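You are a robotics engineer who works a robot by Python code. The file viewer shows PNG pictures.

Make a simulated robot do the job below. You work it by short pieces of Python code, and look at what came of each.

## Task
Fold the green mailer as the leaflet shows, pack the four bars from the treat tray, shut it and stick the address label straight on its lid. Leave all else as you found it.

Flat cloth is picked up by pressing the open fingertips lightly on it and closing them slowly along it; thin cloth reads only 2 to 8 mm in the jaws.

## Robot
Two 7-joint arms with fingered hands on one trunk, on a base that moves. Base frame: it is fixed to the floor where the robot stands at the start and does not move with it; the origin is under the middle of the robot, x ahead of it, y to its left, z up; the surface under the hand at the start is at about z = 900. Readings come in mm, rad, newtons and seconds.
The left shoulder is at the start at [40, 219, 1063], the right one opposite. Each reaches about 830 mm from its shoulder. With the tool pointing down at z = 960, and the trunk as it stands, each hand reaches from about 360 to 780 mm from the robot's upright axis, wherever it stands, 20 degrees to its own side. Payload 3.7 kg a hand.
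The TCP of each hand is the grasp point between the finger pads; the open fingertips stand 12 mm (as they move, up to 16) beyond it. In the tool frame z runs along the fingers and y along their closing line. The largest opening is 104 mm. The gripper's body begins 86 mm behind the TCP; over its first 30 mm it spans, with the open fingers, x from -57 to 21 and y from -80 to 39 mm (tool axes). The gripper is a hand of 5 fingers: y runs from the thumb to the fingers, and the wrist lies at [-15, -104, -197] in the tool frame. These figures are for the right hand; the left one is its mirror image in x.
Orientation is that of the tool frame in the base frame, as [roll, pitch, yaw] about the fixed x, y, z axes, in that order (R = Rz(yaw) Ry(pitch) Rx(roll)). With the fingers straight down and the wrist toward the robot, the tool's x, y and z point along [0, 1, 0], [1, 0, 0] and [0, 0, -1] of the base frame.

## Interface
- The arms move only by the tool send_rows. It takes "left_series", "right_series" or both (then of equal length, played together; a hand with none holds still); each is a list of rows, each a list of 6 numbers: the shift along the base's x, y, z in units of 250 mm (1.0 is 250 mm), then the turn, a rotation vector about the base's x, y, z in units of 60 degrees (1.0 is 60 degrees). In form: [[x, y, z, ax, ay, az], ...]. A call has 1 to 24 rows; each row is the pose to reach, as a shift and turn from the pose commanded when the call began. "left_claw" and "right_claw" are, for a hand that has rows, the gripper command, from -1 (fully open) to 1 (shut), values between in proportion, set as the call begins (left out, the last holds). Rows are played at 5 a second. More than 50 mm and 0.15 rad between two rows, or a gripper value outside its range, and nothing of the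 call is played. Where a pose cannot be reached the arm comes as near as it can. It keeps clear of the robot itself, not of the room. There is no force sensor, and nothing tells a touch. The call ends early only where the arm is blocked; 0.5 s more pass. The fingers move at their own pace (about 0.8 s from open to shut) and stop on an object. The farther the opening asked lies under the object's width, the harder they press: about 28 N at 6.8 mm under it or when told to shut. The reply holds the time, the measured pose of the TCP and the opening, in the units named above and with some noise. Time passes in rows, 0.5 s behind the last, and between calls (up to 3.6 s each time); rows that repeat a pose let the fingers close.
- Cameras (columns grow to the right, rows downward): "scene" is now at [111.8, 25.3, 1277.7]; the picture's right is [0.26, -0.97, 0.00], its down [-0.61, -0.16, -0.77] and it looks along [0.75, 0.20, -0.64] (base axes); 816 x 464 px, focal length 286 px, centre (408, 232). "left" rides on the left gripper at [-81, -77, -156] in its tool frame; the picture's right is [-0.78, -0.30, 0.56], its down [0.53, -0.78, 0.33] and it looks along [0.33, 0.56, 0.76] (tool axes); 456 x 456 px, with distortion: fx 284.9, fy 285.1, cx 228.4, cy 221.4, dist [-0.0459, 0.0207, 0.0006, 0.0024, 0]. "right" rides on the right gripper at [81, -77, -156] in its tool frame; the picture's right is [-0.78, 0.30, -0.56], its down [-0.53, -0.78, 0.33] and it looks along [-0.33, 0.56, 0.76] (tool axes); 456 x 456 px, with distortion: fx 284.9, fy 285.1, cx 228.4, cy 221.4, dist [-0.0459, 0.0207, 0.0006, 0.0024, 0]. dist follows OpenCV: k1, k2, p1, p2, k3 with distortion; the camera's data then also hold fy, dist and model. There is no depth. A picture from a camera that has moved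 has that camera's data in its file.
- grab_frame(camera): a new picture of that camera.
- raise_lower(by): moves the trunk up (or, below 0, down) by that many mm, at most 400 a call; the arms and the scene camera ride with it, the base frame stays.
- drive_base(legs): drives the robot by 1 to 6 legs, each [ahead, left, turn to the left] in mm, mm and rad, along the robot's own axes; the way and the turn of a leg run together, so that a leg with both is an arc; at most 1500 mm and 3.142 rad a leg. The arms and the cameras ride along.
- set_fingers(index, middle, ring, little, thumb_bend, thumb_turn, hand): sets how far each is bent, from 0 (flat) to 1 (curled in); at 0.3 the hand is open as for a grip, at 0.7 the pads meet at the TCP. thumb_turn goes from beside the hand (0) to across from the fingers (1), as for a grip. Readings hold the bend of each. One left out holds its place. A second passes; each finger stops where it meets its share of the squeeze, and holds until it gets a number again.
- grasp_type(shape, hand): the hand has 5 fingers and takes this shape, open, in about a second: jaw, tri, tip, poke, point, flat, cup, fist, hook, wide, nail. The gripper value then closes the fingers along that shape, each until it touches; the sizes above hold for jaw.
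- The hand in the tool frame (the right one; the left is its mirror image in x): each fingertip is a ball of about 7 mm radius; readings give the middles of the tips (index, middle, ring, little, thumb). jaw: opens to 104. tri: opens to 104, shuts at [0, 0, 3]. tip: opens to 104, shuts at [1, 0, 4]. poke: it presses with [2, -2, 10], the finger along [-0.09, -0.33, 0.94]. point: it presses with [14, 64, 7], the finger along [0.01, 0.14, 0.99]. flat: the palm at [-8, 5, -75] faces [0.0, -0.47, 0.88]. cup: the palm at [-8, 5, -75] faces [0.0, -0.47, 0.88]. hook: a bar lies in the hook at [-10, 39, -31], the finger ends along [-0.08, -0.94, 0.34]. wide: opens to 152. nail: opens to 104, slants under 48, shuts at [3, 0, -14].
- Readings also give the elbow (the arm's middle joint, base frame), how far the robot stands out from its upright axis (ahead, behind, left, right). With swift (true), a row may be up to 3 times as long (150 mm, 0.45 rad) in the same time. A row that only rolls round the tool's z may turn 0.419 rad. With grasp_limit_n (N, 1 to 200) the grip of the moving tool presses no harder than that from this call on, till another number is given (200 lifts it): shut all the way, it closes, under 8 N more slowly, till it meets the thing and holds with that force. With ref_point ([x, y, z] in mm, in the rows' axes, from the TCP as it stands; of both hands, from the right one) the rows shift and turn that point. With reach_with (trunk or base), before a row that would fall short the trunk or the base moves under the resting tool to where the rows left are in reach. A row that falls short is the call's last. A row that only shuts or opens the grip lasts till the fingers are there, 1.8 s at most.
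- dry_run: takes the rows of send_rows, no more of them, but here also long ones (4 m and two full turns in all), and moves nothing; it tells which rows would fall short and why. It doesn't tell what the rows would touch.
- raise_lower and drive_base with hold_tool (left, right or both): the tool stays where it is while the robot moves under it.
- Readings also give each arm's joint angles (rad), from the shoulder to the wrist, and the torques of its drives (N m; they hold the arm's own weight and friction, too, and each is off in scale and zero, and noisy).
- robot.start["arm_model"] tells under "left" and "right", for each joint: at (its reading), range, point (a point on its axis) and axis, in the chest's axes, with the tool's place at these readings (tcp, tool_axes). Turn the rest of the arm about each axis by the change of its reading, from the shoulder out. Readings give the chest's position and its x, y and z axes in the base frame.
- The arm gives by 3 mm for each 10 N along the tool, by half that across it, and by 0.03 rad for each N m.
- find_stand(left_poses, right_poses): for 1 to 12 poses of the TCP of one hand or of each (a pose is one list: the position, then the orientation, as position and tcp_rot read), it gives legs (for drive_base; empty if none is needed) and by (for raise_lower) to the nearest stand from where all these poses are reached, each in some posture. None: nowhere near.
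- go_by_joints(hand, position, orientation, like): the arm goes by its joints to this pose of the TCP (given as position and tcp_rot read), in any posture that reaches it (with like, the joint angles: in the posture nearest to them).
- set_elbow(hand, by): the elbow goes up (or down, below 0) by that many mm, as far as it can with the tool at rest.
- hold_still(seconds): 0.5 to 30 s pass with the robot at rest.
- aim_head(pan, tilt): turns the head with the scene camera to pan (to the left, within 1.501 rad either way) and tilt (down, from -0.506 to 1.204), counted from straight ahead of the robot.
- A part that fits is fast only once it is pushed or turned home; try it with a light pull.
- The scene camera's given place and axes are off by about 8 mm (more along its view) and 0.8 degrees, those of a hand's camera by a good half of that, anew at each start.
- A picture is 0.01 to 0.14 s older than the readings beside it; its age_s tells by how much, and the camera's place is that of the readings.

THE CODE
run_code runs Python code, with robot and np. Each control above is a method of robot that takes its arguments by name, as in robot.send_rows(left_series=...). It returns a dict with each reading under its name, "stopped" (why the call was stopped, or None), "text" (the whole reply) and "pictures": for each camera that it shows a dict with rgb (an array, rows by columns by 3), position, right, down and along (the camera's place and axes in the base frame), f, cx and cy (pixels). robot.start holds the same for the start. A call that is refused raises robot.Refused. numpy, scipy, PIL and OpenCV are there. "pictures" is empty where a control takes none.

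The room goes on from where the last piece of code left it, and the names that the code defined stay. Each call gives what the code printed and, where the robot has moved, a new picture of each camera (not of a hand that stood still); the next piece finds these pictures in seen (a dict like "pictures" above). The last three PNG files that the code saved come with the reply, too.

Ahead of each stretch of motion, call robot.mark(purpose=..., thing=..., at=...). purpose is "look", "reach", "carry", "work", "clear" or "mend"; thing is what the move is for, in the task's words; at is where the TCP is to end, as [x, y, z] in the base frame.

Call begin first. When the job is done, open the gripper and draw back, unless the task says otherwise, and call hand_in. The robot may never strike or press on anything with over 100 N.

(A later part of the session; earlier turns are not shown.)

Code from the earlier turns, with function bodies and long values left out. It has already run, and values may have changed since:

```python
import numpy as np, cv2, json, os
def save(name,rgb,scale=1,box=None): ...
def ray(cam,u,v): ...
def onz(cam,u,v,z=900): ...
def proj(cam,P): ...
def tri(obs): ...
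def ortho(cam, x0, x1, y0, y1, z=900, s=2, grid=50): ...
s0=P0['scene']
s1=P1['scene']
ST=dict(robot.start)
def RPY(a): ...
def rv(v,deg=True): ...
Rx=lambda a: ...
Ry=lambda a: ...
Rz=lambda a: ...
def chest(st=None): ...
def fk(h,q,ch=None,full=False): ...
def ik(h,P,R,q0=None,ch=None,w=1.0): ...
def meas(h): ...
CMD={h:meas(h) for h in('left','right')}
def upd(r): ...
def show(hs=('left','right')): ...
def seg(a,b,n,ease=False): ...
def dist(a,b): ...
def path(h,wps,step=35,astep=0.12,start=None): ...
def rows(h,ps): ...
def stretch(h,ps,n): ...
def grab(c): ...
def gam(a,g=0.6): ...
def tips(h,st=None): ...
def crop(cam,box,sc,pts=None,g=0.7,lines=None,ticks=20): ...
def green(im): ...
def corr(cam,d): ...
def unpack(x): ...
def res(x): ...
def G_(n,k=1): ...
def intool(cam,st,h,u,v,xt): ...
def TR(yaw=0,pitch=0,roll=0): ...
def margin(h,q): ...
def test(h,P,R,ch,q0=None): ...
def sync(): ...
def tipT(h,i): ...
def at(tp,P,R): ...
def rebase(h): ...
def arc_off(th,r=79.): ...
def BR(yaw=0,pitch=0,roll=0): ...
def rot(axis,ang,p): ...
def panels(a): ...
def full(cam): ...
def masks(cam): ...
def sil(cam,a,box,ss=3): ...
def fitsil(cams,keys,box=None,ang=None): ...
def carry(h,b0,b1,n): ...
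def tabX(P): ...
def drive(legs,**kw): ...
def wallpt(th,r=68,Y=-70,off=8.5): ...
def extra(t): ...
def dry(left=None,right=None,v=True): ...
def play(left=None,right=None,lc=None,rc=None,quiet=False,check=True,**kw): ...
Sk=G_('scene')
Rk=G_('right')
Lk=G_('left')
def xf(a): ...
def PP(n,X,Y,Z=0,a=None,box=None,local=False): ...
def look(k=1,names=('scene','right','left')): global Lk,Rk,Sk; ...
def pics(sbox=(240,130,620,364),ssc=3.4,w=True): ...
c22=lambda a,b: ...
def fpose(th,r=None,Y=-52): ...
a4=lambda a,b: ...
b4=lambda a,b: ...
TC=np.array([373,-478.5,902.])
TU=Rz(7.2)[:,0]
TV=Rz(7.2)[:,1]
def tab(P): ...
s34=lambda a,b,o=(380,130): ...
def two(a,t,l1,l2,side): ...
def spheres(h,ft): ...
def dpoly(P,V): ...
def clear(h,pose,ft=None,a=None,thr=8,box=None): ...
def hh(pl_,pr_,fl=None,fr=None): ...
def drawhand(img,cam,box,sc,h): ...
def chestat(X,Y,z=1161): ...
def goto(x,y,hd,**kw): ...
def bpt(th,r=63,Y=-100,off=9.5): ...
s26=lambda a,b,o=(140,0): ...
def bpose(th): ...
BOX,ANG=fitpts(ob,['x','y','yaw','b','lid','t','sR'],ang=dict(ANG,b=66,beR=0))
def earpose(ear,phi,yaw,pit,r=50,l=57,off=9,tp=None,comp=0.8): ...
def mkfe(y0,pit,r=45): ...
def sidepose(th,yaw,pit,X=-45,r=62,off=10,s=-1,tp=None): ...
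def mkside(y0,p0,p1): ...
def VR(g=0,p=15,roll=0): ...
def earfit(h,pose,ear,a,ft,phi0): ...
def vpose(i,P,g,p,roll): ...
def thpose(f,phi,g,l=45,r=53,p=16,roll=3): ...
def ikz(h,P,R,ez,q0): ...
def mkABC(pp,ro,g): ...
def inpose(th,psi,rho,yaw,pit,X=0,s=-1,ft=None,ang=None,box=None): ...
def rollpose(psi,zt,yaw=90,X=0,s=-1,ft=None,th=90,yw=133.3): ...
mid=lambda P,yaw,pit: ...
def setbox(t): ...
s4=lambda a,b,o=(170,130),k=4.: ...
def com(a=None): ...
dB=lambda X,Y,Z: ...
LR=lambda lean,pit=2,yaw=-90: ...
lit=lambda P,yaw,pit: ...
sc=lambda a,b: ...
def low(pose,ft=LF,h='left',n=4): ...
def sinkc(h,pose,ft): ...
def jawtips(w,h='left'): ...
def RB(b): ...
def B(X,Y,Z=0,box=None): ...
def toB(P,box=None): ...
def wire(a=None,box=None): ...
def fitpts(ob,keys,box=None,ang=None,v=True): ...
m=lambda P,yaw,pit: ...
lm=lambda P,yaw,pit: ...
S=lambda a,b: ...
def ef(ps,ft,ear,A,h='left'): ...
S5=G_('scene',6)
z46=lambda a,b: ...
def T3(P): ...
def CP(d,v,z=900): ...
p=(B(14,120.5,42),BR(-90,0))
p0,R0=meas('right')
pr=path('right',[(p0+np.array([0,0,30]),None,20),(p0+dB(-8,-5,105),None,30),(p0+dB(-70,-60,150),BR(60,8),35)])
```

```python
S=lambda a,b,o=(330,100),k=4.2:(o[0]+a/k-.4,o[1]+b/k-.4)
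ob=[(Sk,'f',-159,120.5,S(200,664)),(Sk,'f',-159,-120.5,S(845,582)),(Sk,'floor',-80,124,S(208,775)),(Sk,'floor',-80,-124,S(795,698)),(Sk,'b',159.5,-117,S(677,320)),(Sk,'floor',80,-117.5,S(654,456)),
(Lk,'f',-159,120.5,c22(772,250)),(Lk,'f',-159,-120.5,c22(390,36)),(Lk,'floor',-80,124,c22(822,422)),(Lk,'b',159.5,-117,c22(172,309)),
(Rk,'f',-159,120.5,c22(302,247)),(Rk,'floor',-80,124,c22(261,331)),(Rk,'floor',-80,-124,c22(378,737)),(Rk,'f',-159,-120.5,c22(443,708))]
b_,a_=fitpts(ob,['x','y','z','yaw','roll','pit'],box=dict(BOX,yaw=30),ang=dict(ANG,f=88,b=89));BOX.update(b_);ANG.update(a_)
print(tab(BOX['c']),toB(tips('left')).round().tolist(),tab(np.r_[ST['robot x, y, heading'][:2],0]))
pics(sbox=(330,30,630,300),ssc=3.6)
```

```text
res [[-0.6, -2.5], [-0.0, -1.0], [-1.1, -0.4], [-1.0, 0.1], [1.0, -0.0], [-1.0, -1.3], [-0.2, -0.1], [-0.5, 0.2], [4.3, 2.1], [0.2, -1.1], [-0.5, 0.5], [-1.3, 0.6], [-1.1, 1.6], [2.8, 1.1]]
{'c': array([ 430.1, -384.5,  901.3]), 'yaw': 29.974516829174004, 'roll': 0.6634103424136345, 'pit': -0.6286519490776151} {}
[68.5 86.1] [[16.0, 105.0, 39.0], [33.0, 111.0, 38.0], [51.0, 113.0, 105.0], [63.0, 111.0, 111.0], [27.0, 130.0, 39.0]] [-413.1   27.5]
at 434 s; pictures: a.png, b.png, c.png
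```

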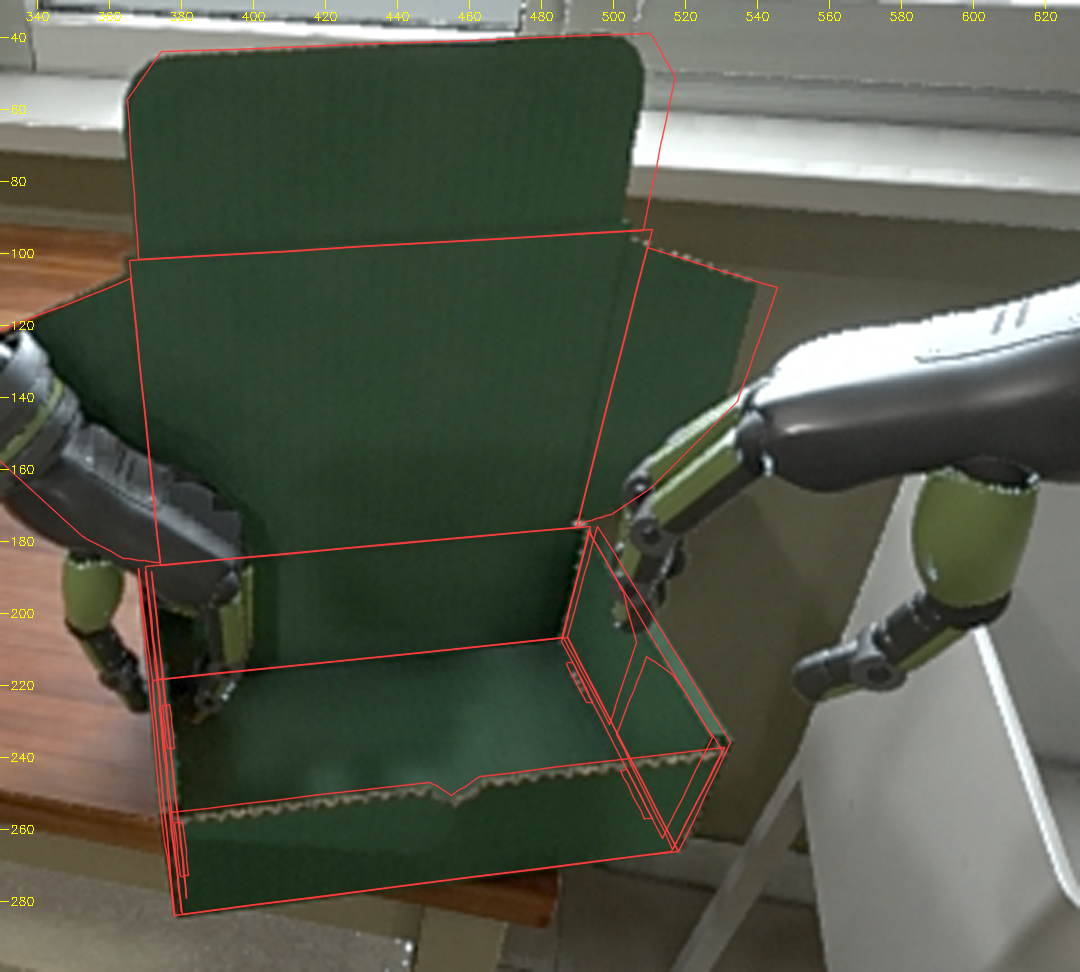

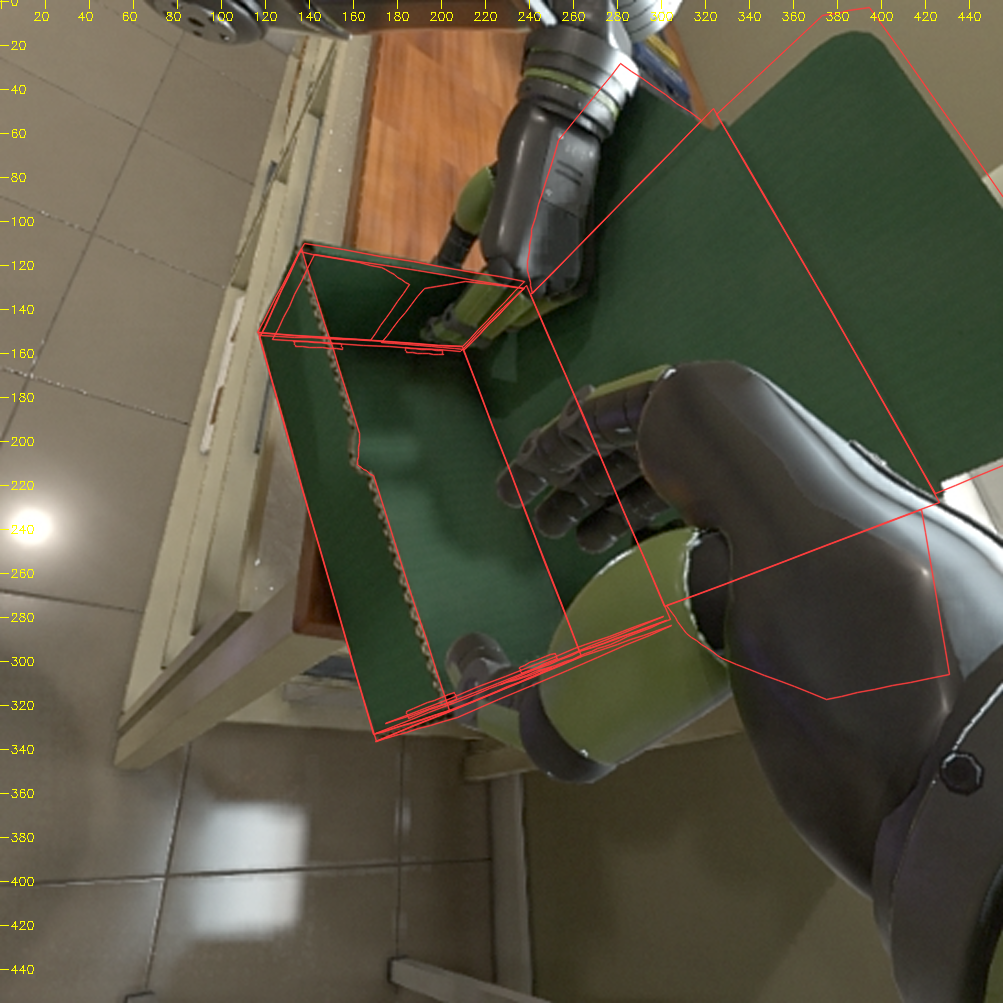

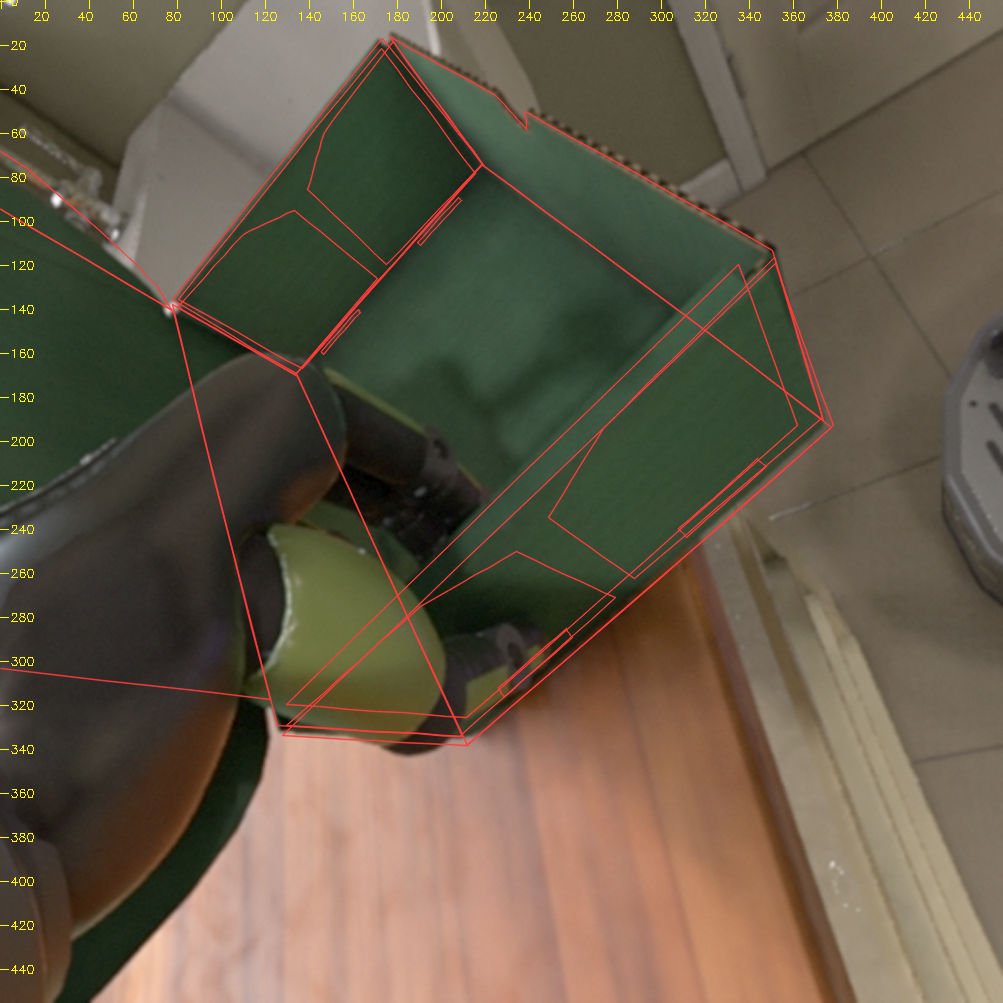

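```python
BOX.update(roll=0,pit=0);BOX['c'][2]=902
b1=dict(c=CP(92,150,903.5),yaw=5.8)
pl=carry('left',BOX,b1,12)
robot.mark(purpose='carry',thing='green mailer',at=(pl[-1][0]+390*TV+50*TU).tolist())
play(left=pl);BOX.update(c=b1['c'].copy(),yaw=b1['yaw'])
look();save('a.png',crop(Sk,(280,30,630,300),3.4,lines=wire()));print(np.array(ST['left_fingertips']).round().tolist())
```

```text
left p [ 460.1 -204.6  944.3] err [ 2.8 -2.5 -1.2] rerr [ 0.2  0.  -0.1] w 10.8 q [1.26, 0.61, -0.75, 1.09, 1.69, -1.87, -1.3] elb [210.5, -80.7, 1037.2]
t 437.2 stopped None chest [-44.5, -500.5, 1104.7]
[[-7.0, 10.0, 2.0], [8.0, 0.0, 3.0], [25.0, -4.0, -64.0], [38.0, -6.0, -70.0], [-4.0, -16.0, 2.0]]
at 437 s; pictures: scene, left, a.png
```

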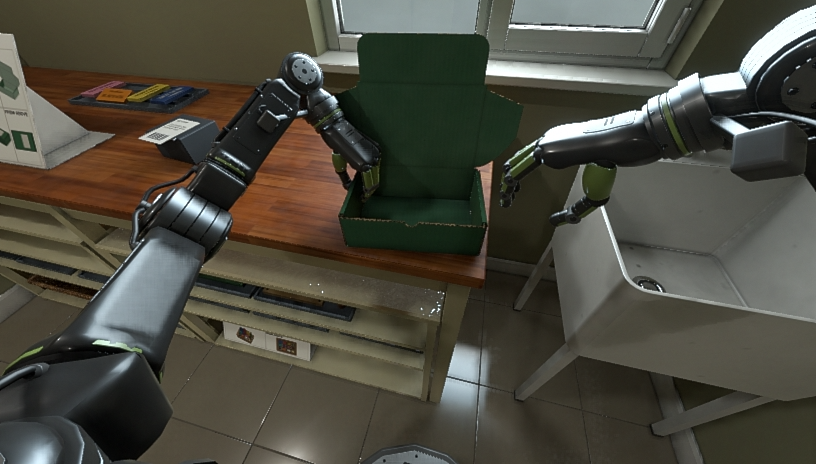

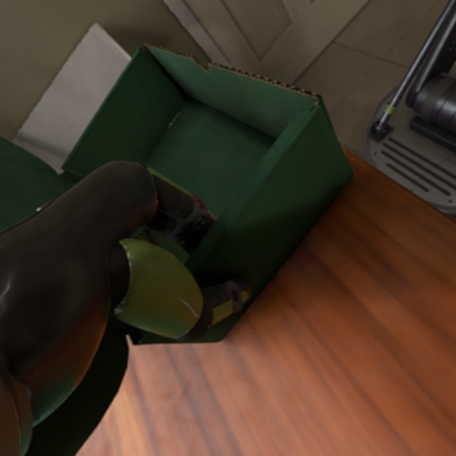

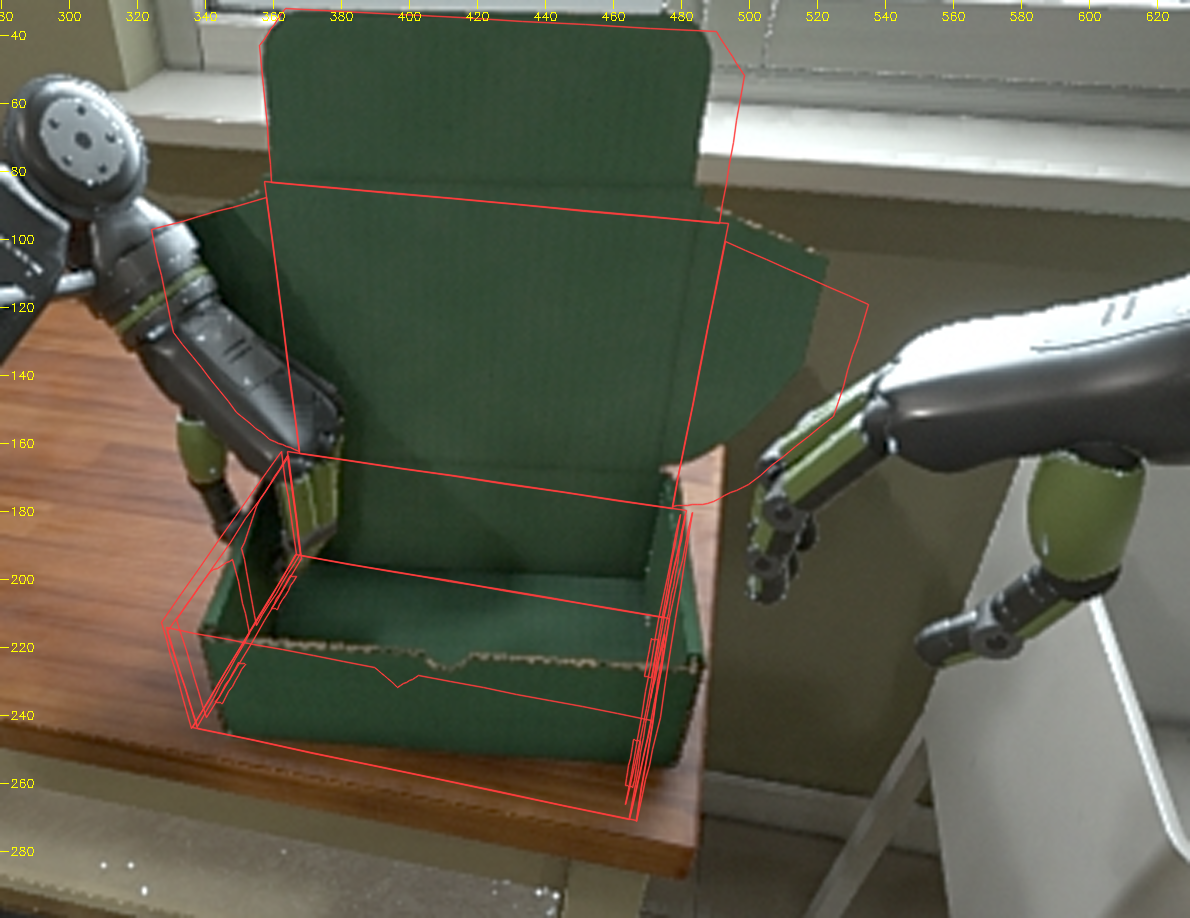

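```python
def gotoc(d,v,hd,**kw):
    P=CP(d,v);return goto(P[0],P[1],np.radians(7.2+hd),**kw)
def basec(): x,y,h=ST['robot x, y, heading'];return np.r_[tab(np.array([x,y,0])),np.degrees(h)-7.2].round(1)
p0=meas('left')[0]
gotoc(-375,410,0);print(basec(),np.array(ST['left_fingertips']).round().tolist())
BOX['c']=BOX['c']+meas('left')[0]-p0;BOX['c'][2]=902;BOX['yaw']=13
look(2);pics(sbox=(280,30,630,300))
```

```text
base [-59.8, -114.2, 0.138] None
[-383.7  415.7    0.7] [[-7.0, 10.0, 2.0], [8.0, 0.0, 3.0], [25.0, -4.0, -64.0], [38.0, -6.0, -70.0], [-4.0, -16.0, 2.0]]
at 440 s; pictures: scene, right, left, a.png, b.png, c.png
```

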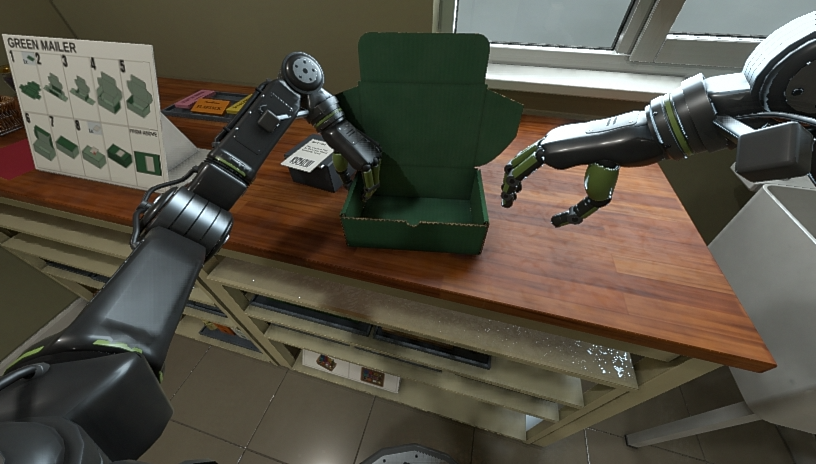

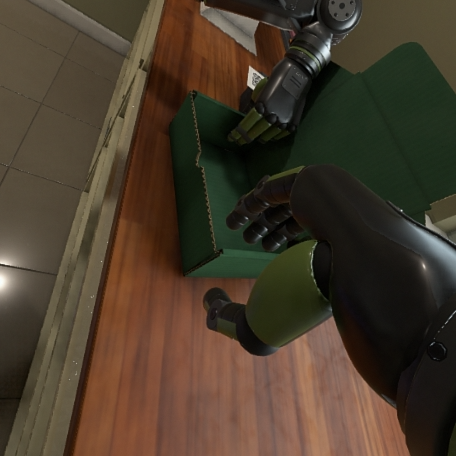

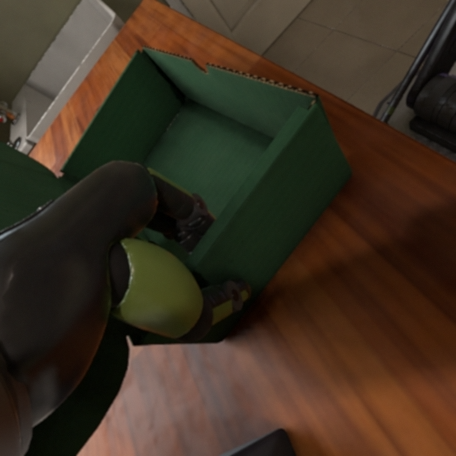

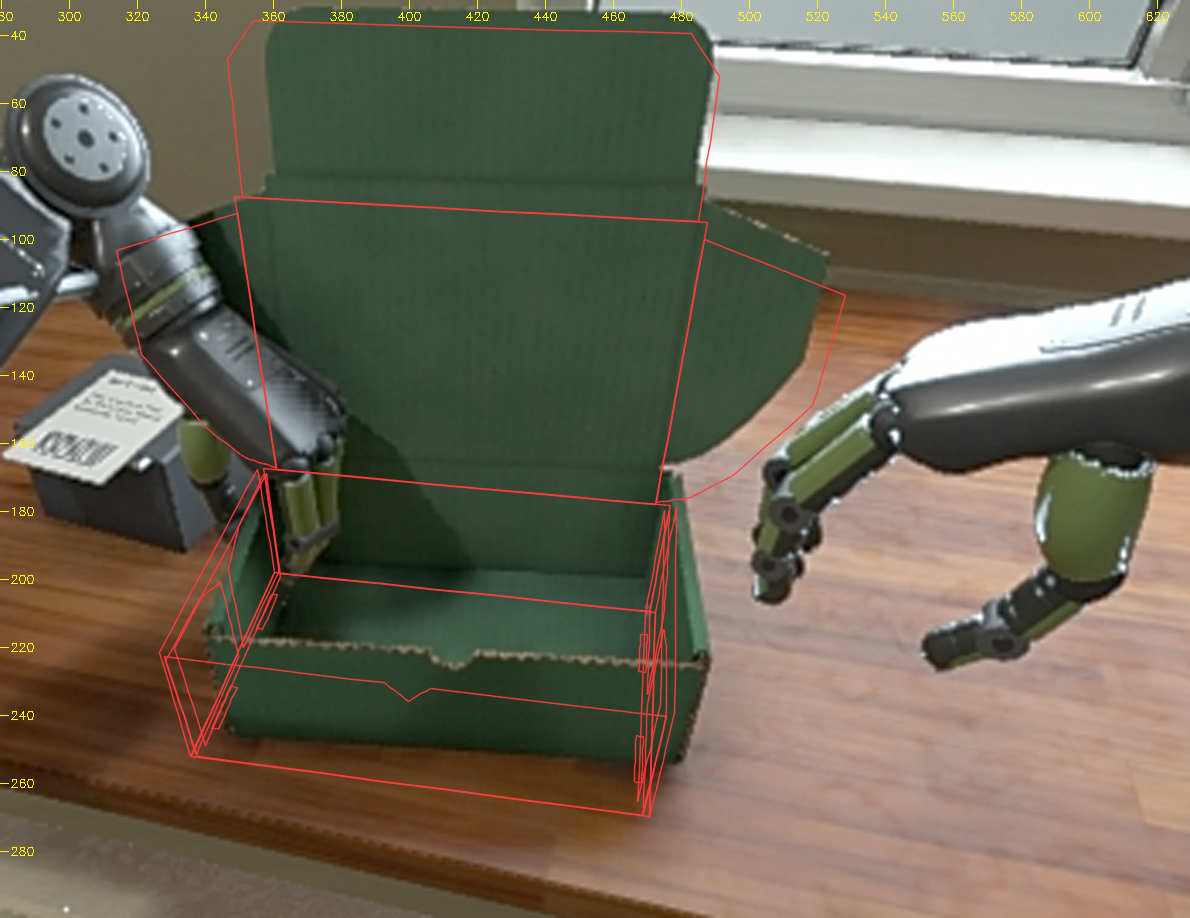

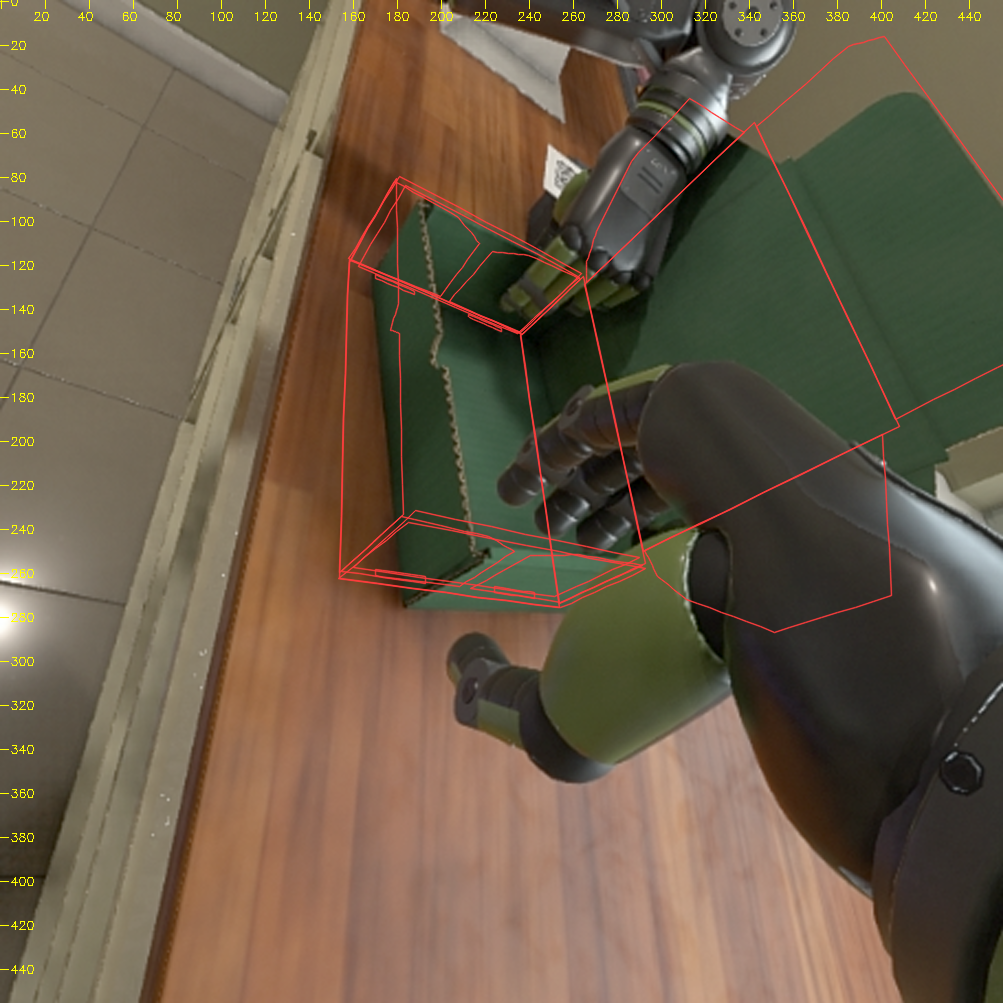

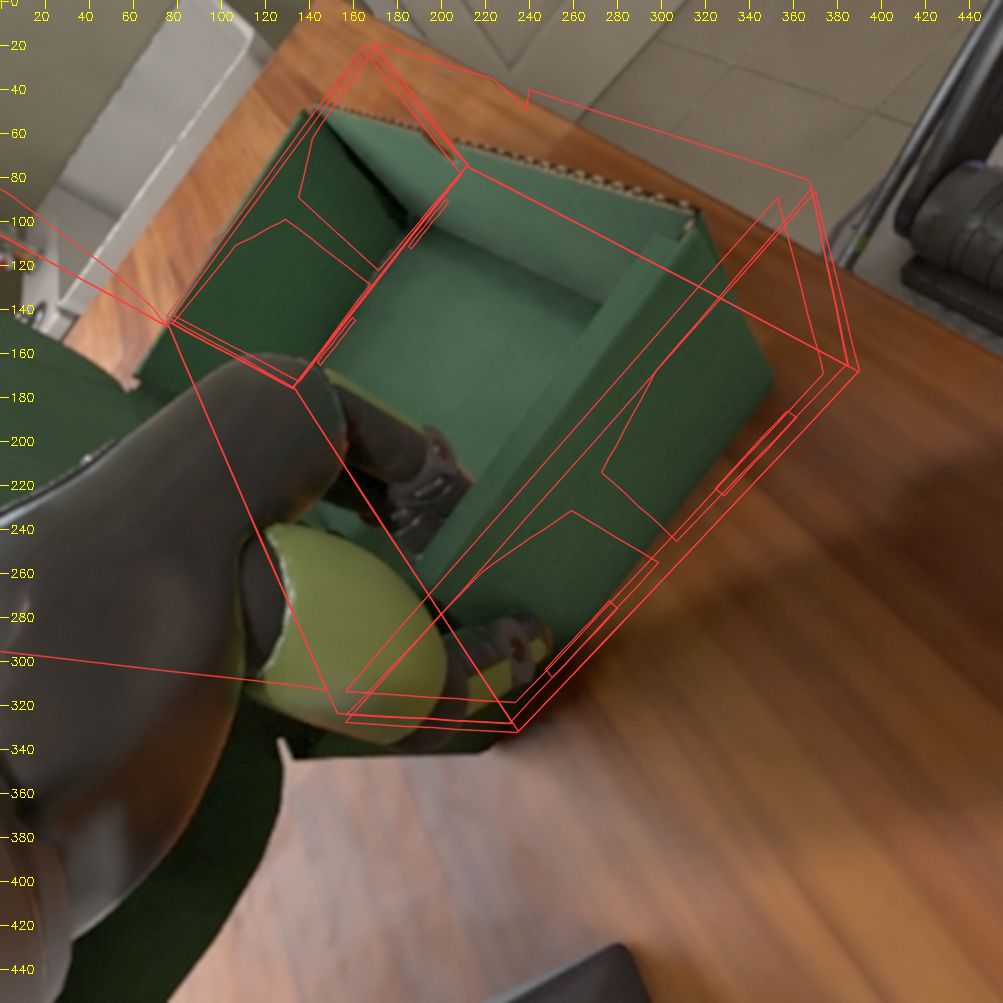

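```python
import inspect
print(BOX,ANG)
show()
```

```text
{'c': array([419.9,  80.3, 902. ]), 'yaw': 13, 'roll': 0, 'pit': 0} {'f': 88, 'feL': 90, 'feR': 90, 'b': 89, 'lid': 1, 't': -2, 'beR': 90, 'sR': 90, 'beL': 90, 'iR': 180, 'lfR': 0, 'lfL': 0, 'sL': 90, 'iL': 180}
left p [434.5 193.9 945.2] err [0. 0. 0.] rerr [0. 0. 0.] w 10.7 q [1.26, 0.61, -0.75, 1.09, 1.69, -1.87, -1.3] elb [184.6, 309.2, 1037.8]
right p [ 368.9 -123.1 1061.6] err [0. 0. 0.] rerr [0. 0. 0.] w 49.0 q [1.38, 0.66, -0.82, 1.91, 1.67, -1.45, -0.02] elb [289.6, -474.6, 1068.5]
t 439.8 stopped None chest [-57.2, -116.2, 1104.3]
at 440 s; pictures: none, as the robot has not moved
```

```python
look(3)
save('a.png',crop(Sk,(280,30,620,330),3.4));save('b.png',crop(Rk,full(Rk),2.2));save('c.png',crop(Lk,full(Lk),2.2))
```

```text
at 440 s; pictures: a.png, b.png, c.png
```

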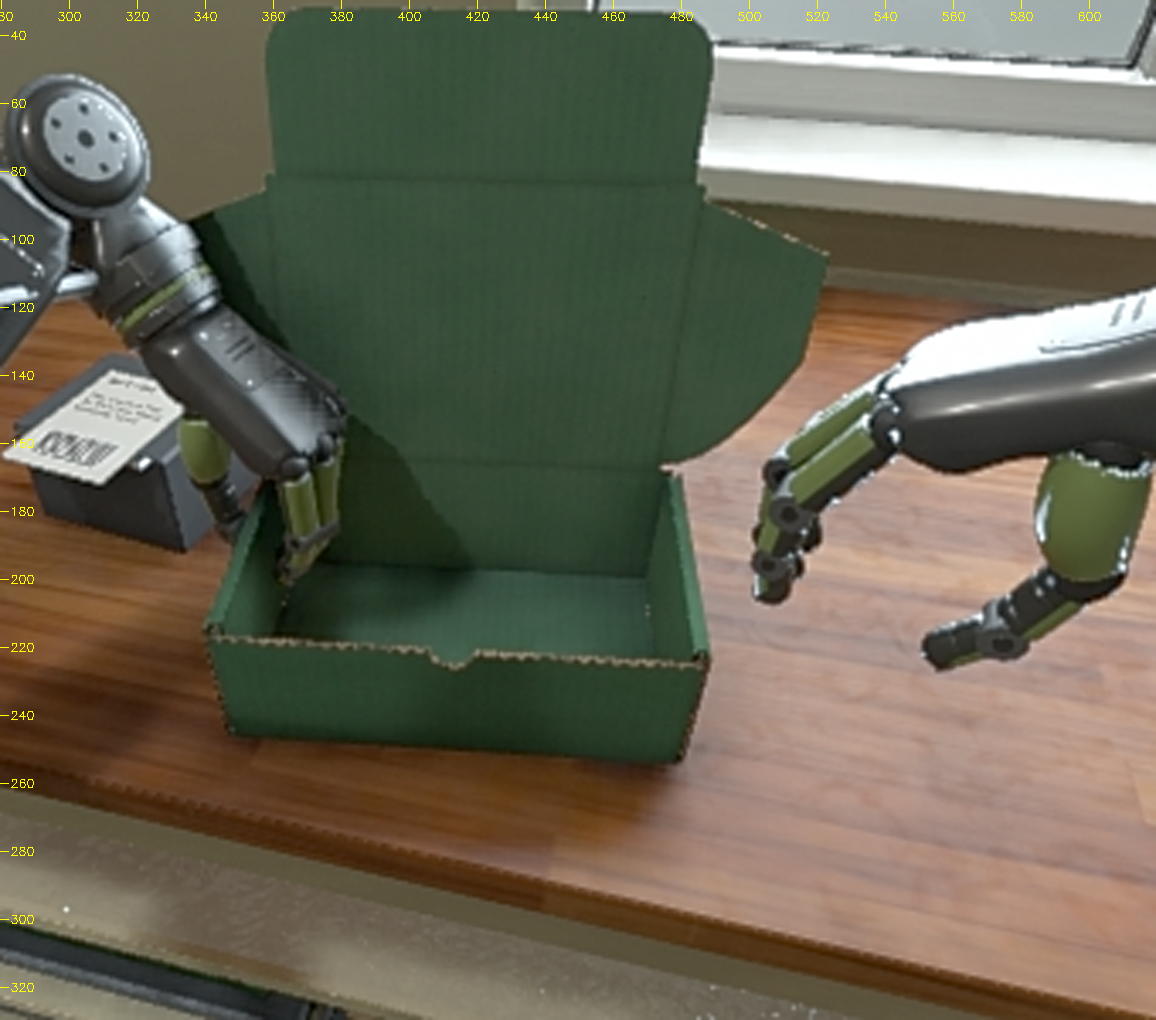

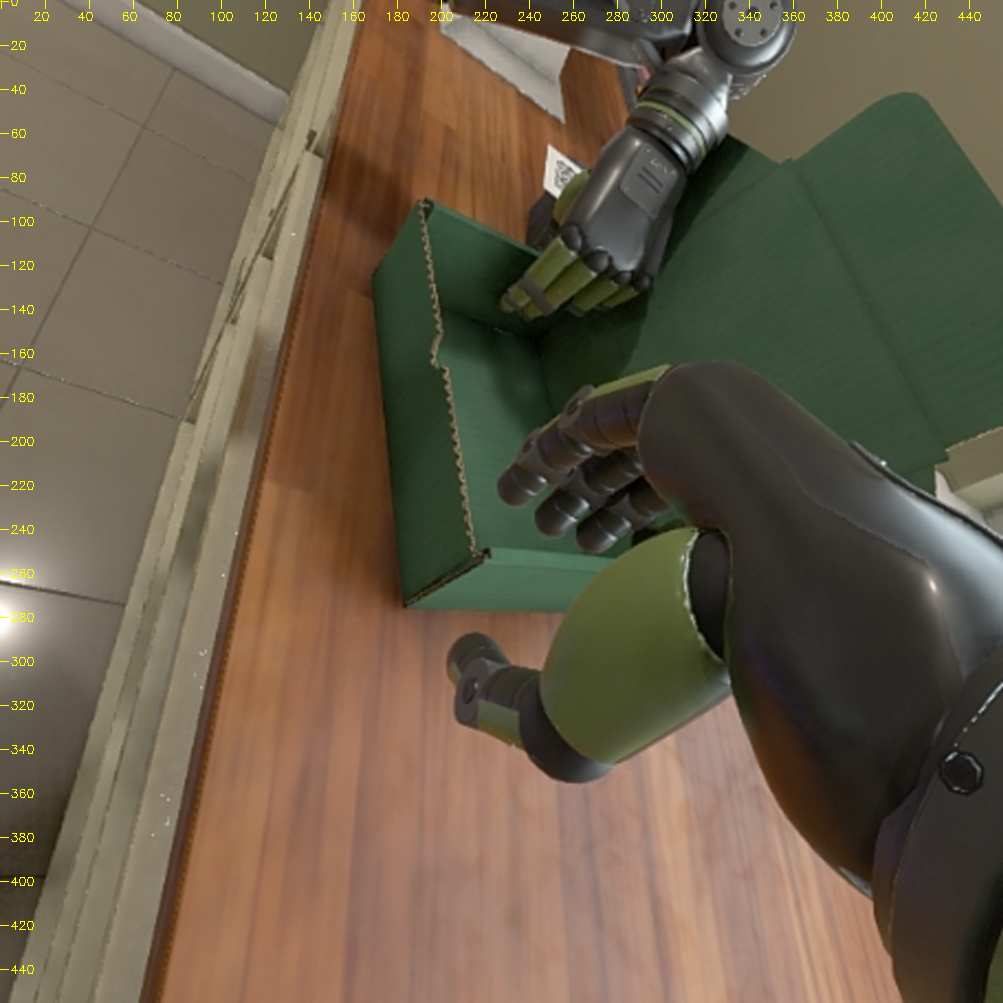

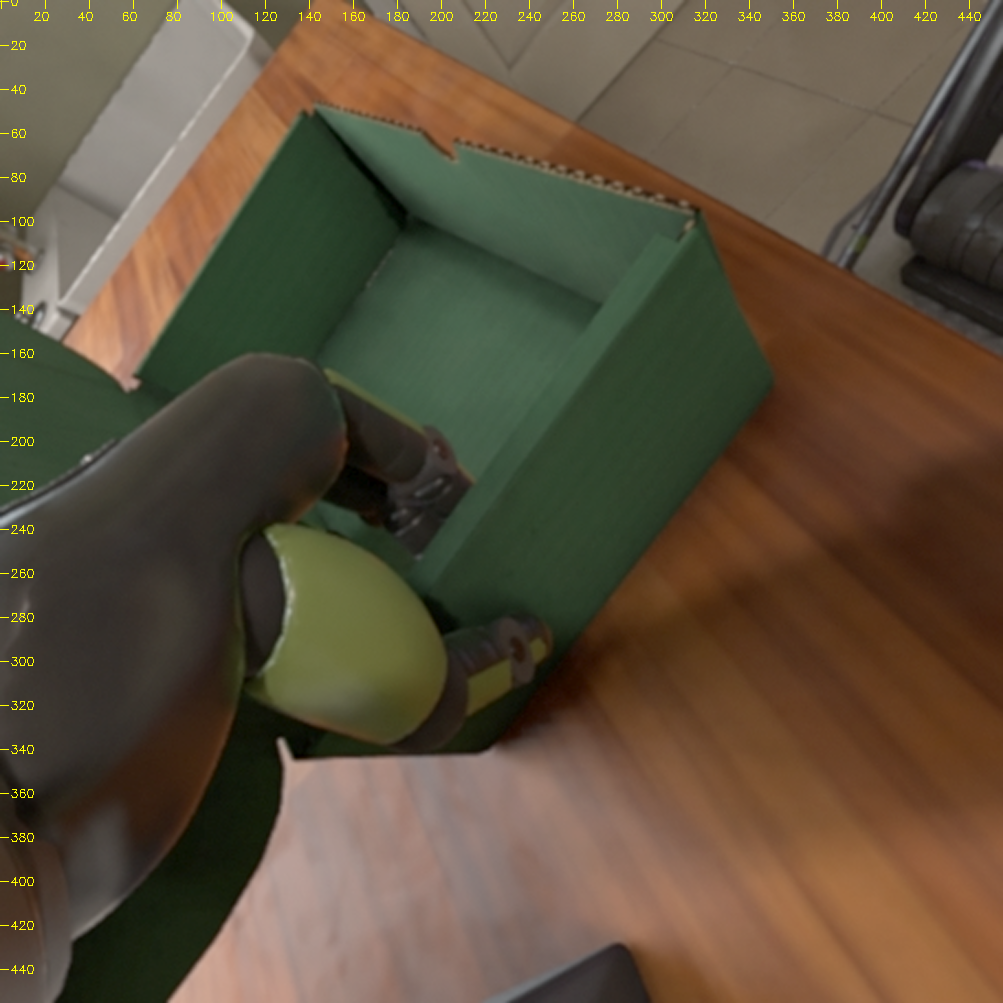

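```python
o=(280,30)
ob=[(Sk,'f',-159,120.5,s34(210,637,o)),(Sk,'f',-159,-120.5,s34(703,664,o)),(Sk,'floor',-80,124,s34(231,735,o)),(Sk,'floor',-80,-124,s34(681,762,o)),(Sk,'lid',159.5,-112.5,s34(664,467,o)),
(Sk,'lid',314.5,-112.5,s34(704,187,o)),(Sk,'lid',314.5,112.5,s34(267,177,o)),(Sk,'lfR',285,-181.5,s34(828,256,o)),
(Lk,'f',-159,120.5,c22(695,210)),(Lk,'f',-159,-120.5,c22(314,105)),(Lk,'floor',-80,124,c22(775,380)),
(Rk,'f',-159,120.5,c22(422,200)),(Rk,'f',-159,-120.5,c22(478,556)),(Rk,'floor',-80,-124,c22(405,607)),(Rk,'floor',-80,124,c22(373,280)),(Rk,'lid',314.5,112.5,c22(781,164)),(Rk,'lid',314.5,-112.5,c22(948,462))]
b,a=fitpts(ob,['x','y','z','yaw','roll','pit','f','lid','lfR'])
b,a=fitpts(ob,['x','y','yaw','f','lid','lfR'])
BOX.update(b);ANG.update(a);print(tab(BOX['c']))
pics((280,30,620,330))
print(toB(meas('left')[0]), RB(BOX).T@meas('left')[1]); print(toB(tips('left')))
```

```text
res [[-0.5, -1.0], [-0.3, -1.3], [-0.8, -0.3], [-0.2, -0.4], [-1.9, 1.2], [-0.6, -0.4], [-1.2, -0.3], [0.5, -0.2], [-0.2, -0.2], [-3.0, -1.6], [0.3, 1.2], [-0.5, 1.9], [-0.8, 0.9], [-0.4, 2.3], [-1.2, 0.5], [2.1, -0.5], [-2.8, 0.6]]
{'c': array([448.4,  77.8, 901.4]), 'yaw': 18.179409032017652, 'roll': 0.2565903872641442, 'pit': 1.8162781951307014} {'f': 86.0, 'lid': -5.8, 'lfR': 6.0}
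res [[0.2, 0.3], [0.1, -0.6], [-0.0, 0.9], [0.3, 0.3], [-1.2, 0.4], [-0.5, -2.7], [-1.2, -1.9], [0.2, 0.2], [0.6, 1.8], [-2.3, -0.8], [0.2, 1.4], [-1.6, 3.5], [-1.5, 2.2], [-1.0, 3.5], [-2.2, 1.9], [3.9, -1.0], [0.6, -0.3]]
{'c': array([448.3,  76.6, 902. ]), 'yaw': 18.26925639346819, 'roll': 0, 'pit': 0} {'f': 88.0, 'lid': -9.5, 'lfR': 26.6}
[144.3 541.3]
[ 23.6 115.7  43.2] [[ 0.9 -0.4 -0. ]
 [-0.4 -0.9  0. ]
 [-0.  -0.  -1. ]]
[[ 13.4 109.4  41.1]
 [ 31.2 112.5  40.5]
 [ 48.4 110.1 107.5]
 [ 60.4 106.3 113.3]
 [ 26.1 132.2  41.4]]
at 440 s; pictures: a.png, b.png, c.png
```

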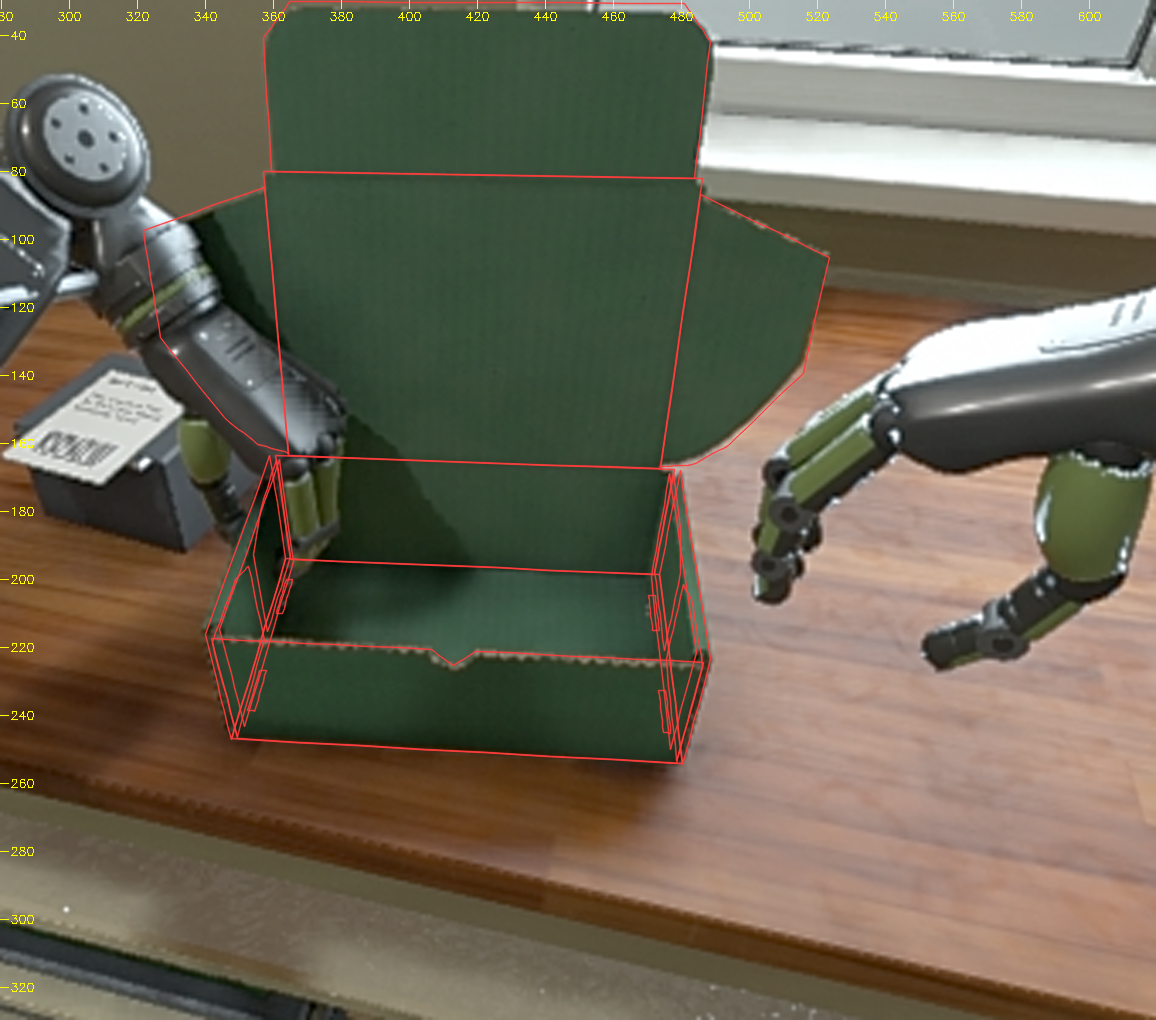

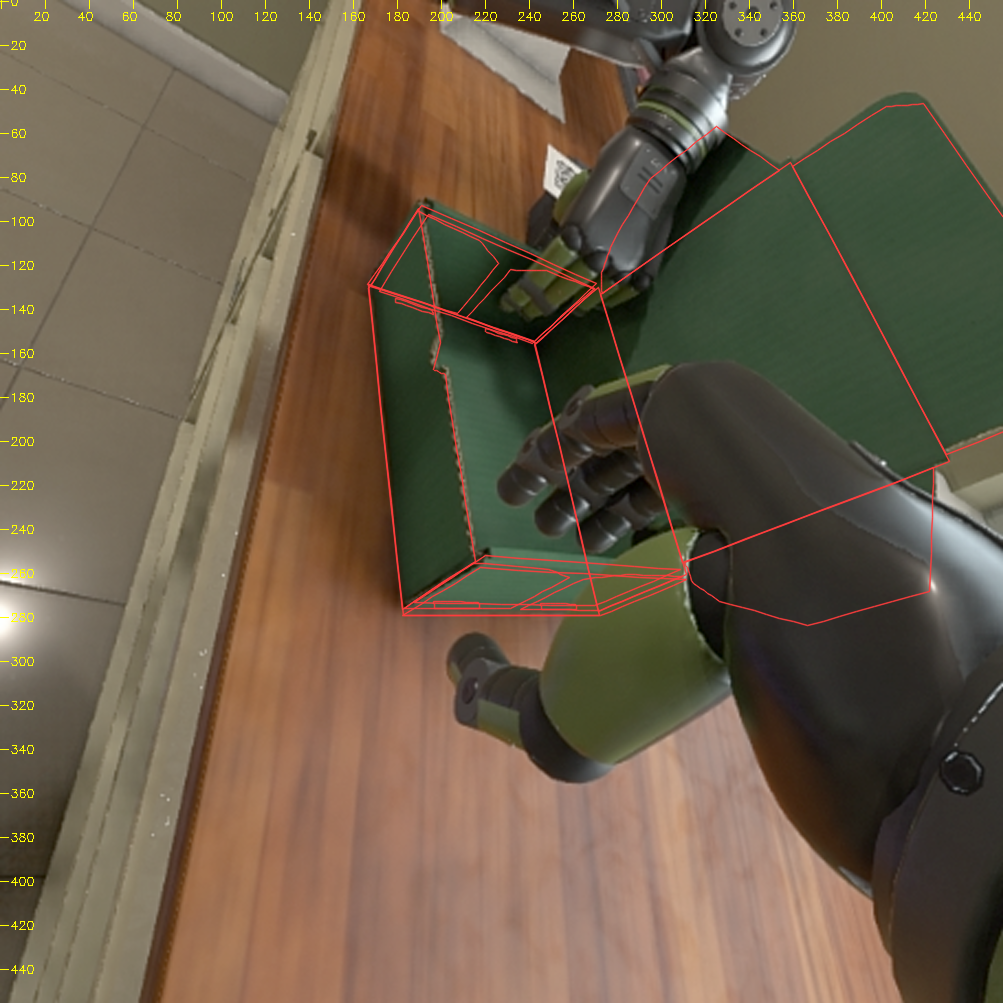

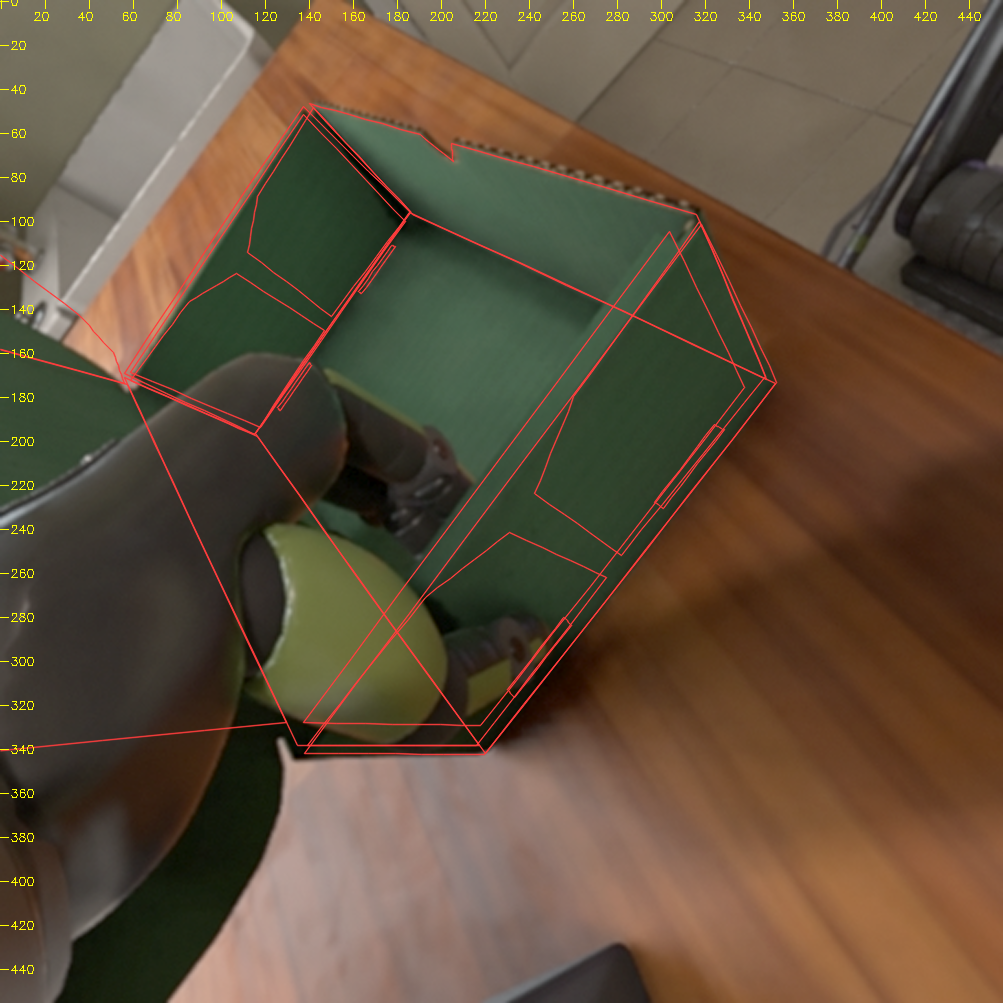

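```python
print({k:v for k,v in ST.items() if k not in('text','pictures')})
for n,c in(('a',S5),('b',s0),('c',s1)):
    print(c['position'],c['along'])
    save(n+'.png',crop(c,(0,0,816,464),1.8,ticks=40))
```

```text
{'stopped': None, 'time_s': 439.8, 'left_position': [434.5, 193.9, 945.2], 'left_tcp_rot': [-3.141, 0.001, -0.08], 'left_grip_width': 10.7, 'left_shape': 'fingers', 'left_bend': [0.7, 0.72, 1.0, 1.0, 0.61, 1.0], 'left_fingertips': [[-7.0, 9.8, 2.1], [8.2, 0.0, 2.7], [25.0, -4.5, -64.3], [37.5, -5.7, -70.1], [-4.1, -16.2, 1.8]], 'left_joint angles': [1.264, 0.611, -0.75, 1.086, 1.689, -1.873, -1.295], 'left_joint torques': [16.36, 2.66, 5.36, 2.32, 0.64, 0.04, -0.06], 'left_elbow': [184.6, 309.2, 1037.8], 'right_position': [368.9, -123.1, 1061.6], 'right_tcp_rot': [3.019, -0.009, 2.959], 'right_grip_width': 49.0, 'right_shape': 'fingers', 'right_bend': [0.45, 0.43, 0.45, 0.44, 0.5, 1.0], 'right_fingertips': [[6.1, 40.0, 3.7], [-12.6, 39.6, 6.0], [-27.6, 40.1, 0.3], [-42.9, 42.3, -12.5], [0.8, -23.8, -2.1]], 'right_joint angles': [1.379, 0.661, -0.82, 1.913, 1.669, -1.447, -0.024], 'right_joint torques': [14.49, -0.66, 3.28, -0.2, 0.03, 0.75, 0.12], 'right_elbow': [289.6, -474.6, 1068.5], 'trunk travel left (down, up)': [-342.0, 129.0], 'robot x, y, heading': [-59.8, -114.2, 0.138], 'stands out': [623.0, 377.0, 465.0, 481.0], 'chest position': [-57.2, -116.2, 1104.3], 'chest axes': [[0.9907, 0.1357, -0.0023], [-0.1357, 0.9907, 0.0011], [0.0024, -0.0008, 1.0]], 'head pan, tilt': [0.25, 0.799], 'arm_model': {'left': {'at': [1.83574, 1.17618, -0.79884, 1.95983, 1.59261, -2.0101, 0.73496], 'range': [[-1.15192, 2.96706], [-0.40143, 2.56563], [-2.56563, 2.56563], [0.03491, 2.51327], [-2.86234, 2.86234], [-2.00713, 2.00713], [-3.00197, 3.00197]], 'point': [[38.9, 149.4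, 0.8], [38.9, 218.0, 0.9], [74.2, 305.8, 10.6], [165.7, 505.2, 50.2], [202.2, 463.4, 128.3], [258.0, 342.8, 276.5], [291.2, 342.8, 232.7]], 'axis': [[0.0, -1.0, -0.0011], [-0.2629, -0.0011, 0.9648], [-0.371, -0.923, -0.1021], [0.8096, -0.2676, -0.5224], [-0.2802, 0.6059, -0.7446], [-0.5333, -0.7432, -0.404], [-0.6032, -0.0007, 0.7976]], 'slides': [False, False, False, False, False, False, False], 'tcp': [362.9, 327.9, 79.5], 'tool_axes': [[-0.002, 1.0, -0.0006], [1.0, 0.002, 0.0018], [0.0018, -0.0006, -1.0]]}, 'right': {'at': [2.10487, 0.48712, -1.08612, 1.68337, 1.51512, -2.0101, 1.16029], 'range': [[-1.15192, 2.96706], [-0.40143, 2.56563], [-2.56563, 2.56563], [0.03491, 2.51327], [-2.86234, 2.86234], [-2.00713, 2.00713], [-3.00197, 3.00197]], 'point': [[38.9, -151.8, 0.5], [38.9, -220.3, 0.4], [111.2, -264.9, 43.2], [282.4, -353.3, 155.4], [300.8, -283.2, 218.0], [307.3, -118.2, 329.2], [340.4, -118.1, 285.3]], 'axis': [[0.0, -1.0, -0.0011], [0.5099, 0.001, -0.8602], [0.7602, -0.4686, 0.4501], [-0.6388, -0.4125, 0.6495], [0.0325, 0.8289, 0.5584], [0.7319, -0.4002, 0.5515], [0.6022, 0.0012, -0.7984]], 'slides': [False, False, False, False, False, False, False], 'tcp': [411.8, -102.9, 132.1], 'tool_axes': [[0.0003, 1.0, 0.0017], [1.0, -0.0003, 0.0005], [0.0005, 0.0017, -1.0]]}}, "left joints allow a turn about the tool's z of": [0.698, -4.538], "right joints allow a turn about the tool's z of": [3.665, -2.618], 'right hand out of reach, approached as far as the arm can': 'row 1 (row 1: joint 4 at its end (1 is at the shoulder); short by 7.0 mm and 0.017 rad)'}
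[  38.5 -408.9 1344.1] [ 0.5  0.7 -0.4]
[ 111.8   25.3 1277.7] [ 0.7  0.2 -0.6]
[  78.8   81.6 1290.7] [ 0.5  0.7 -0.5]
at 440 s; pictures: a.png, b.png, c.png
```

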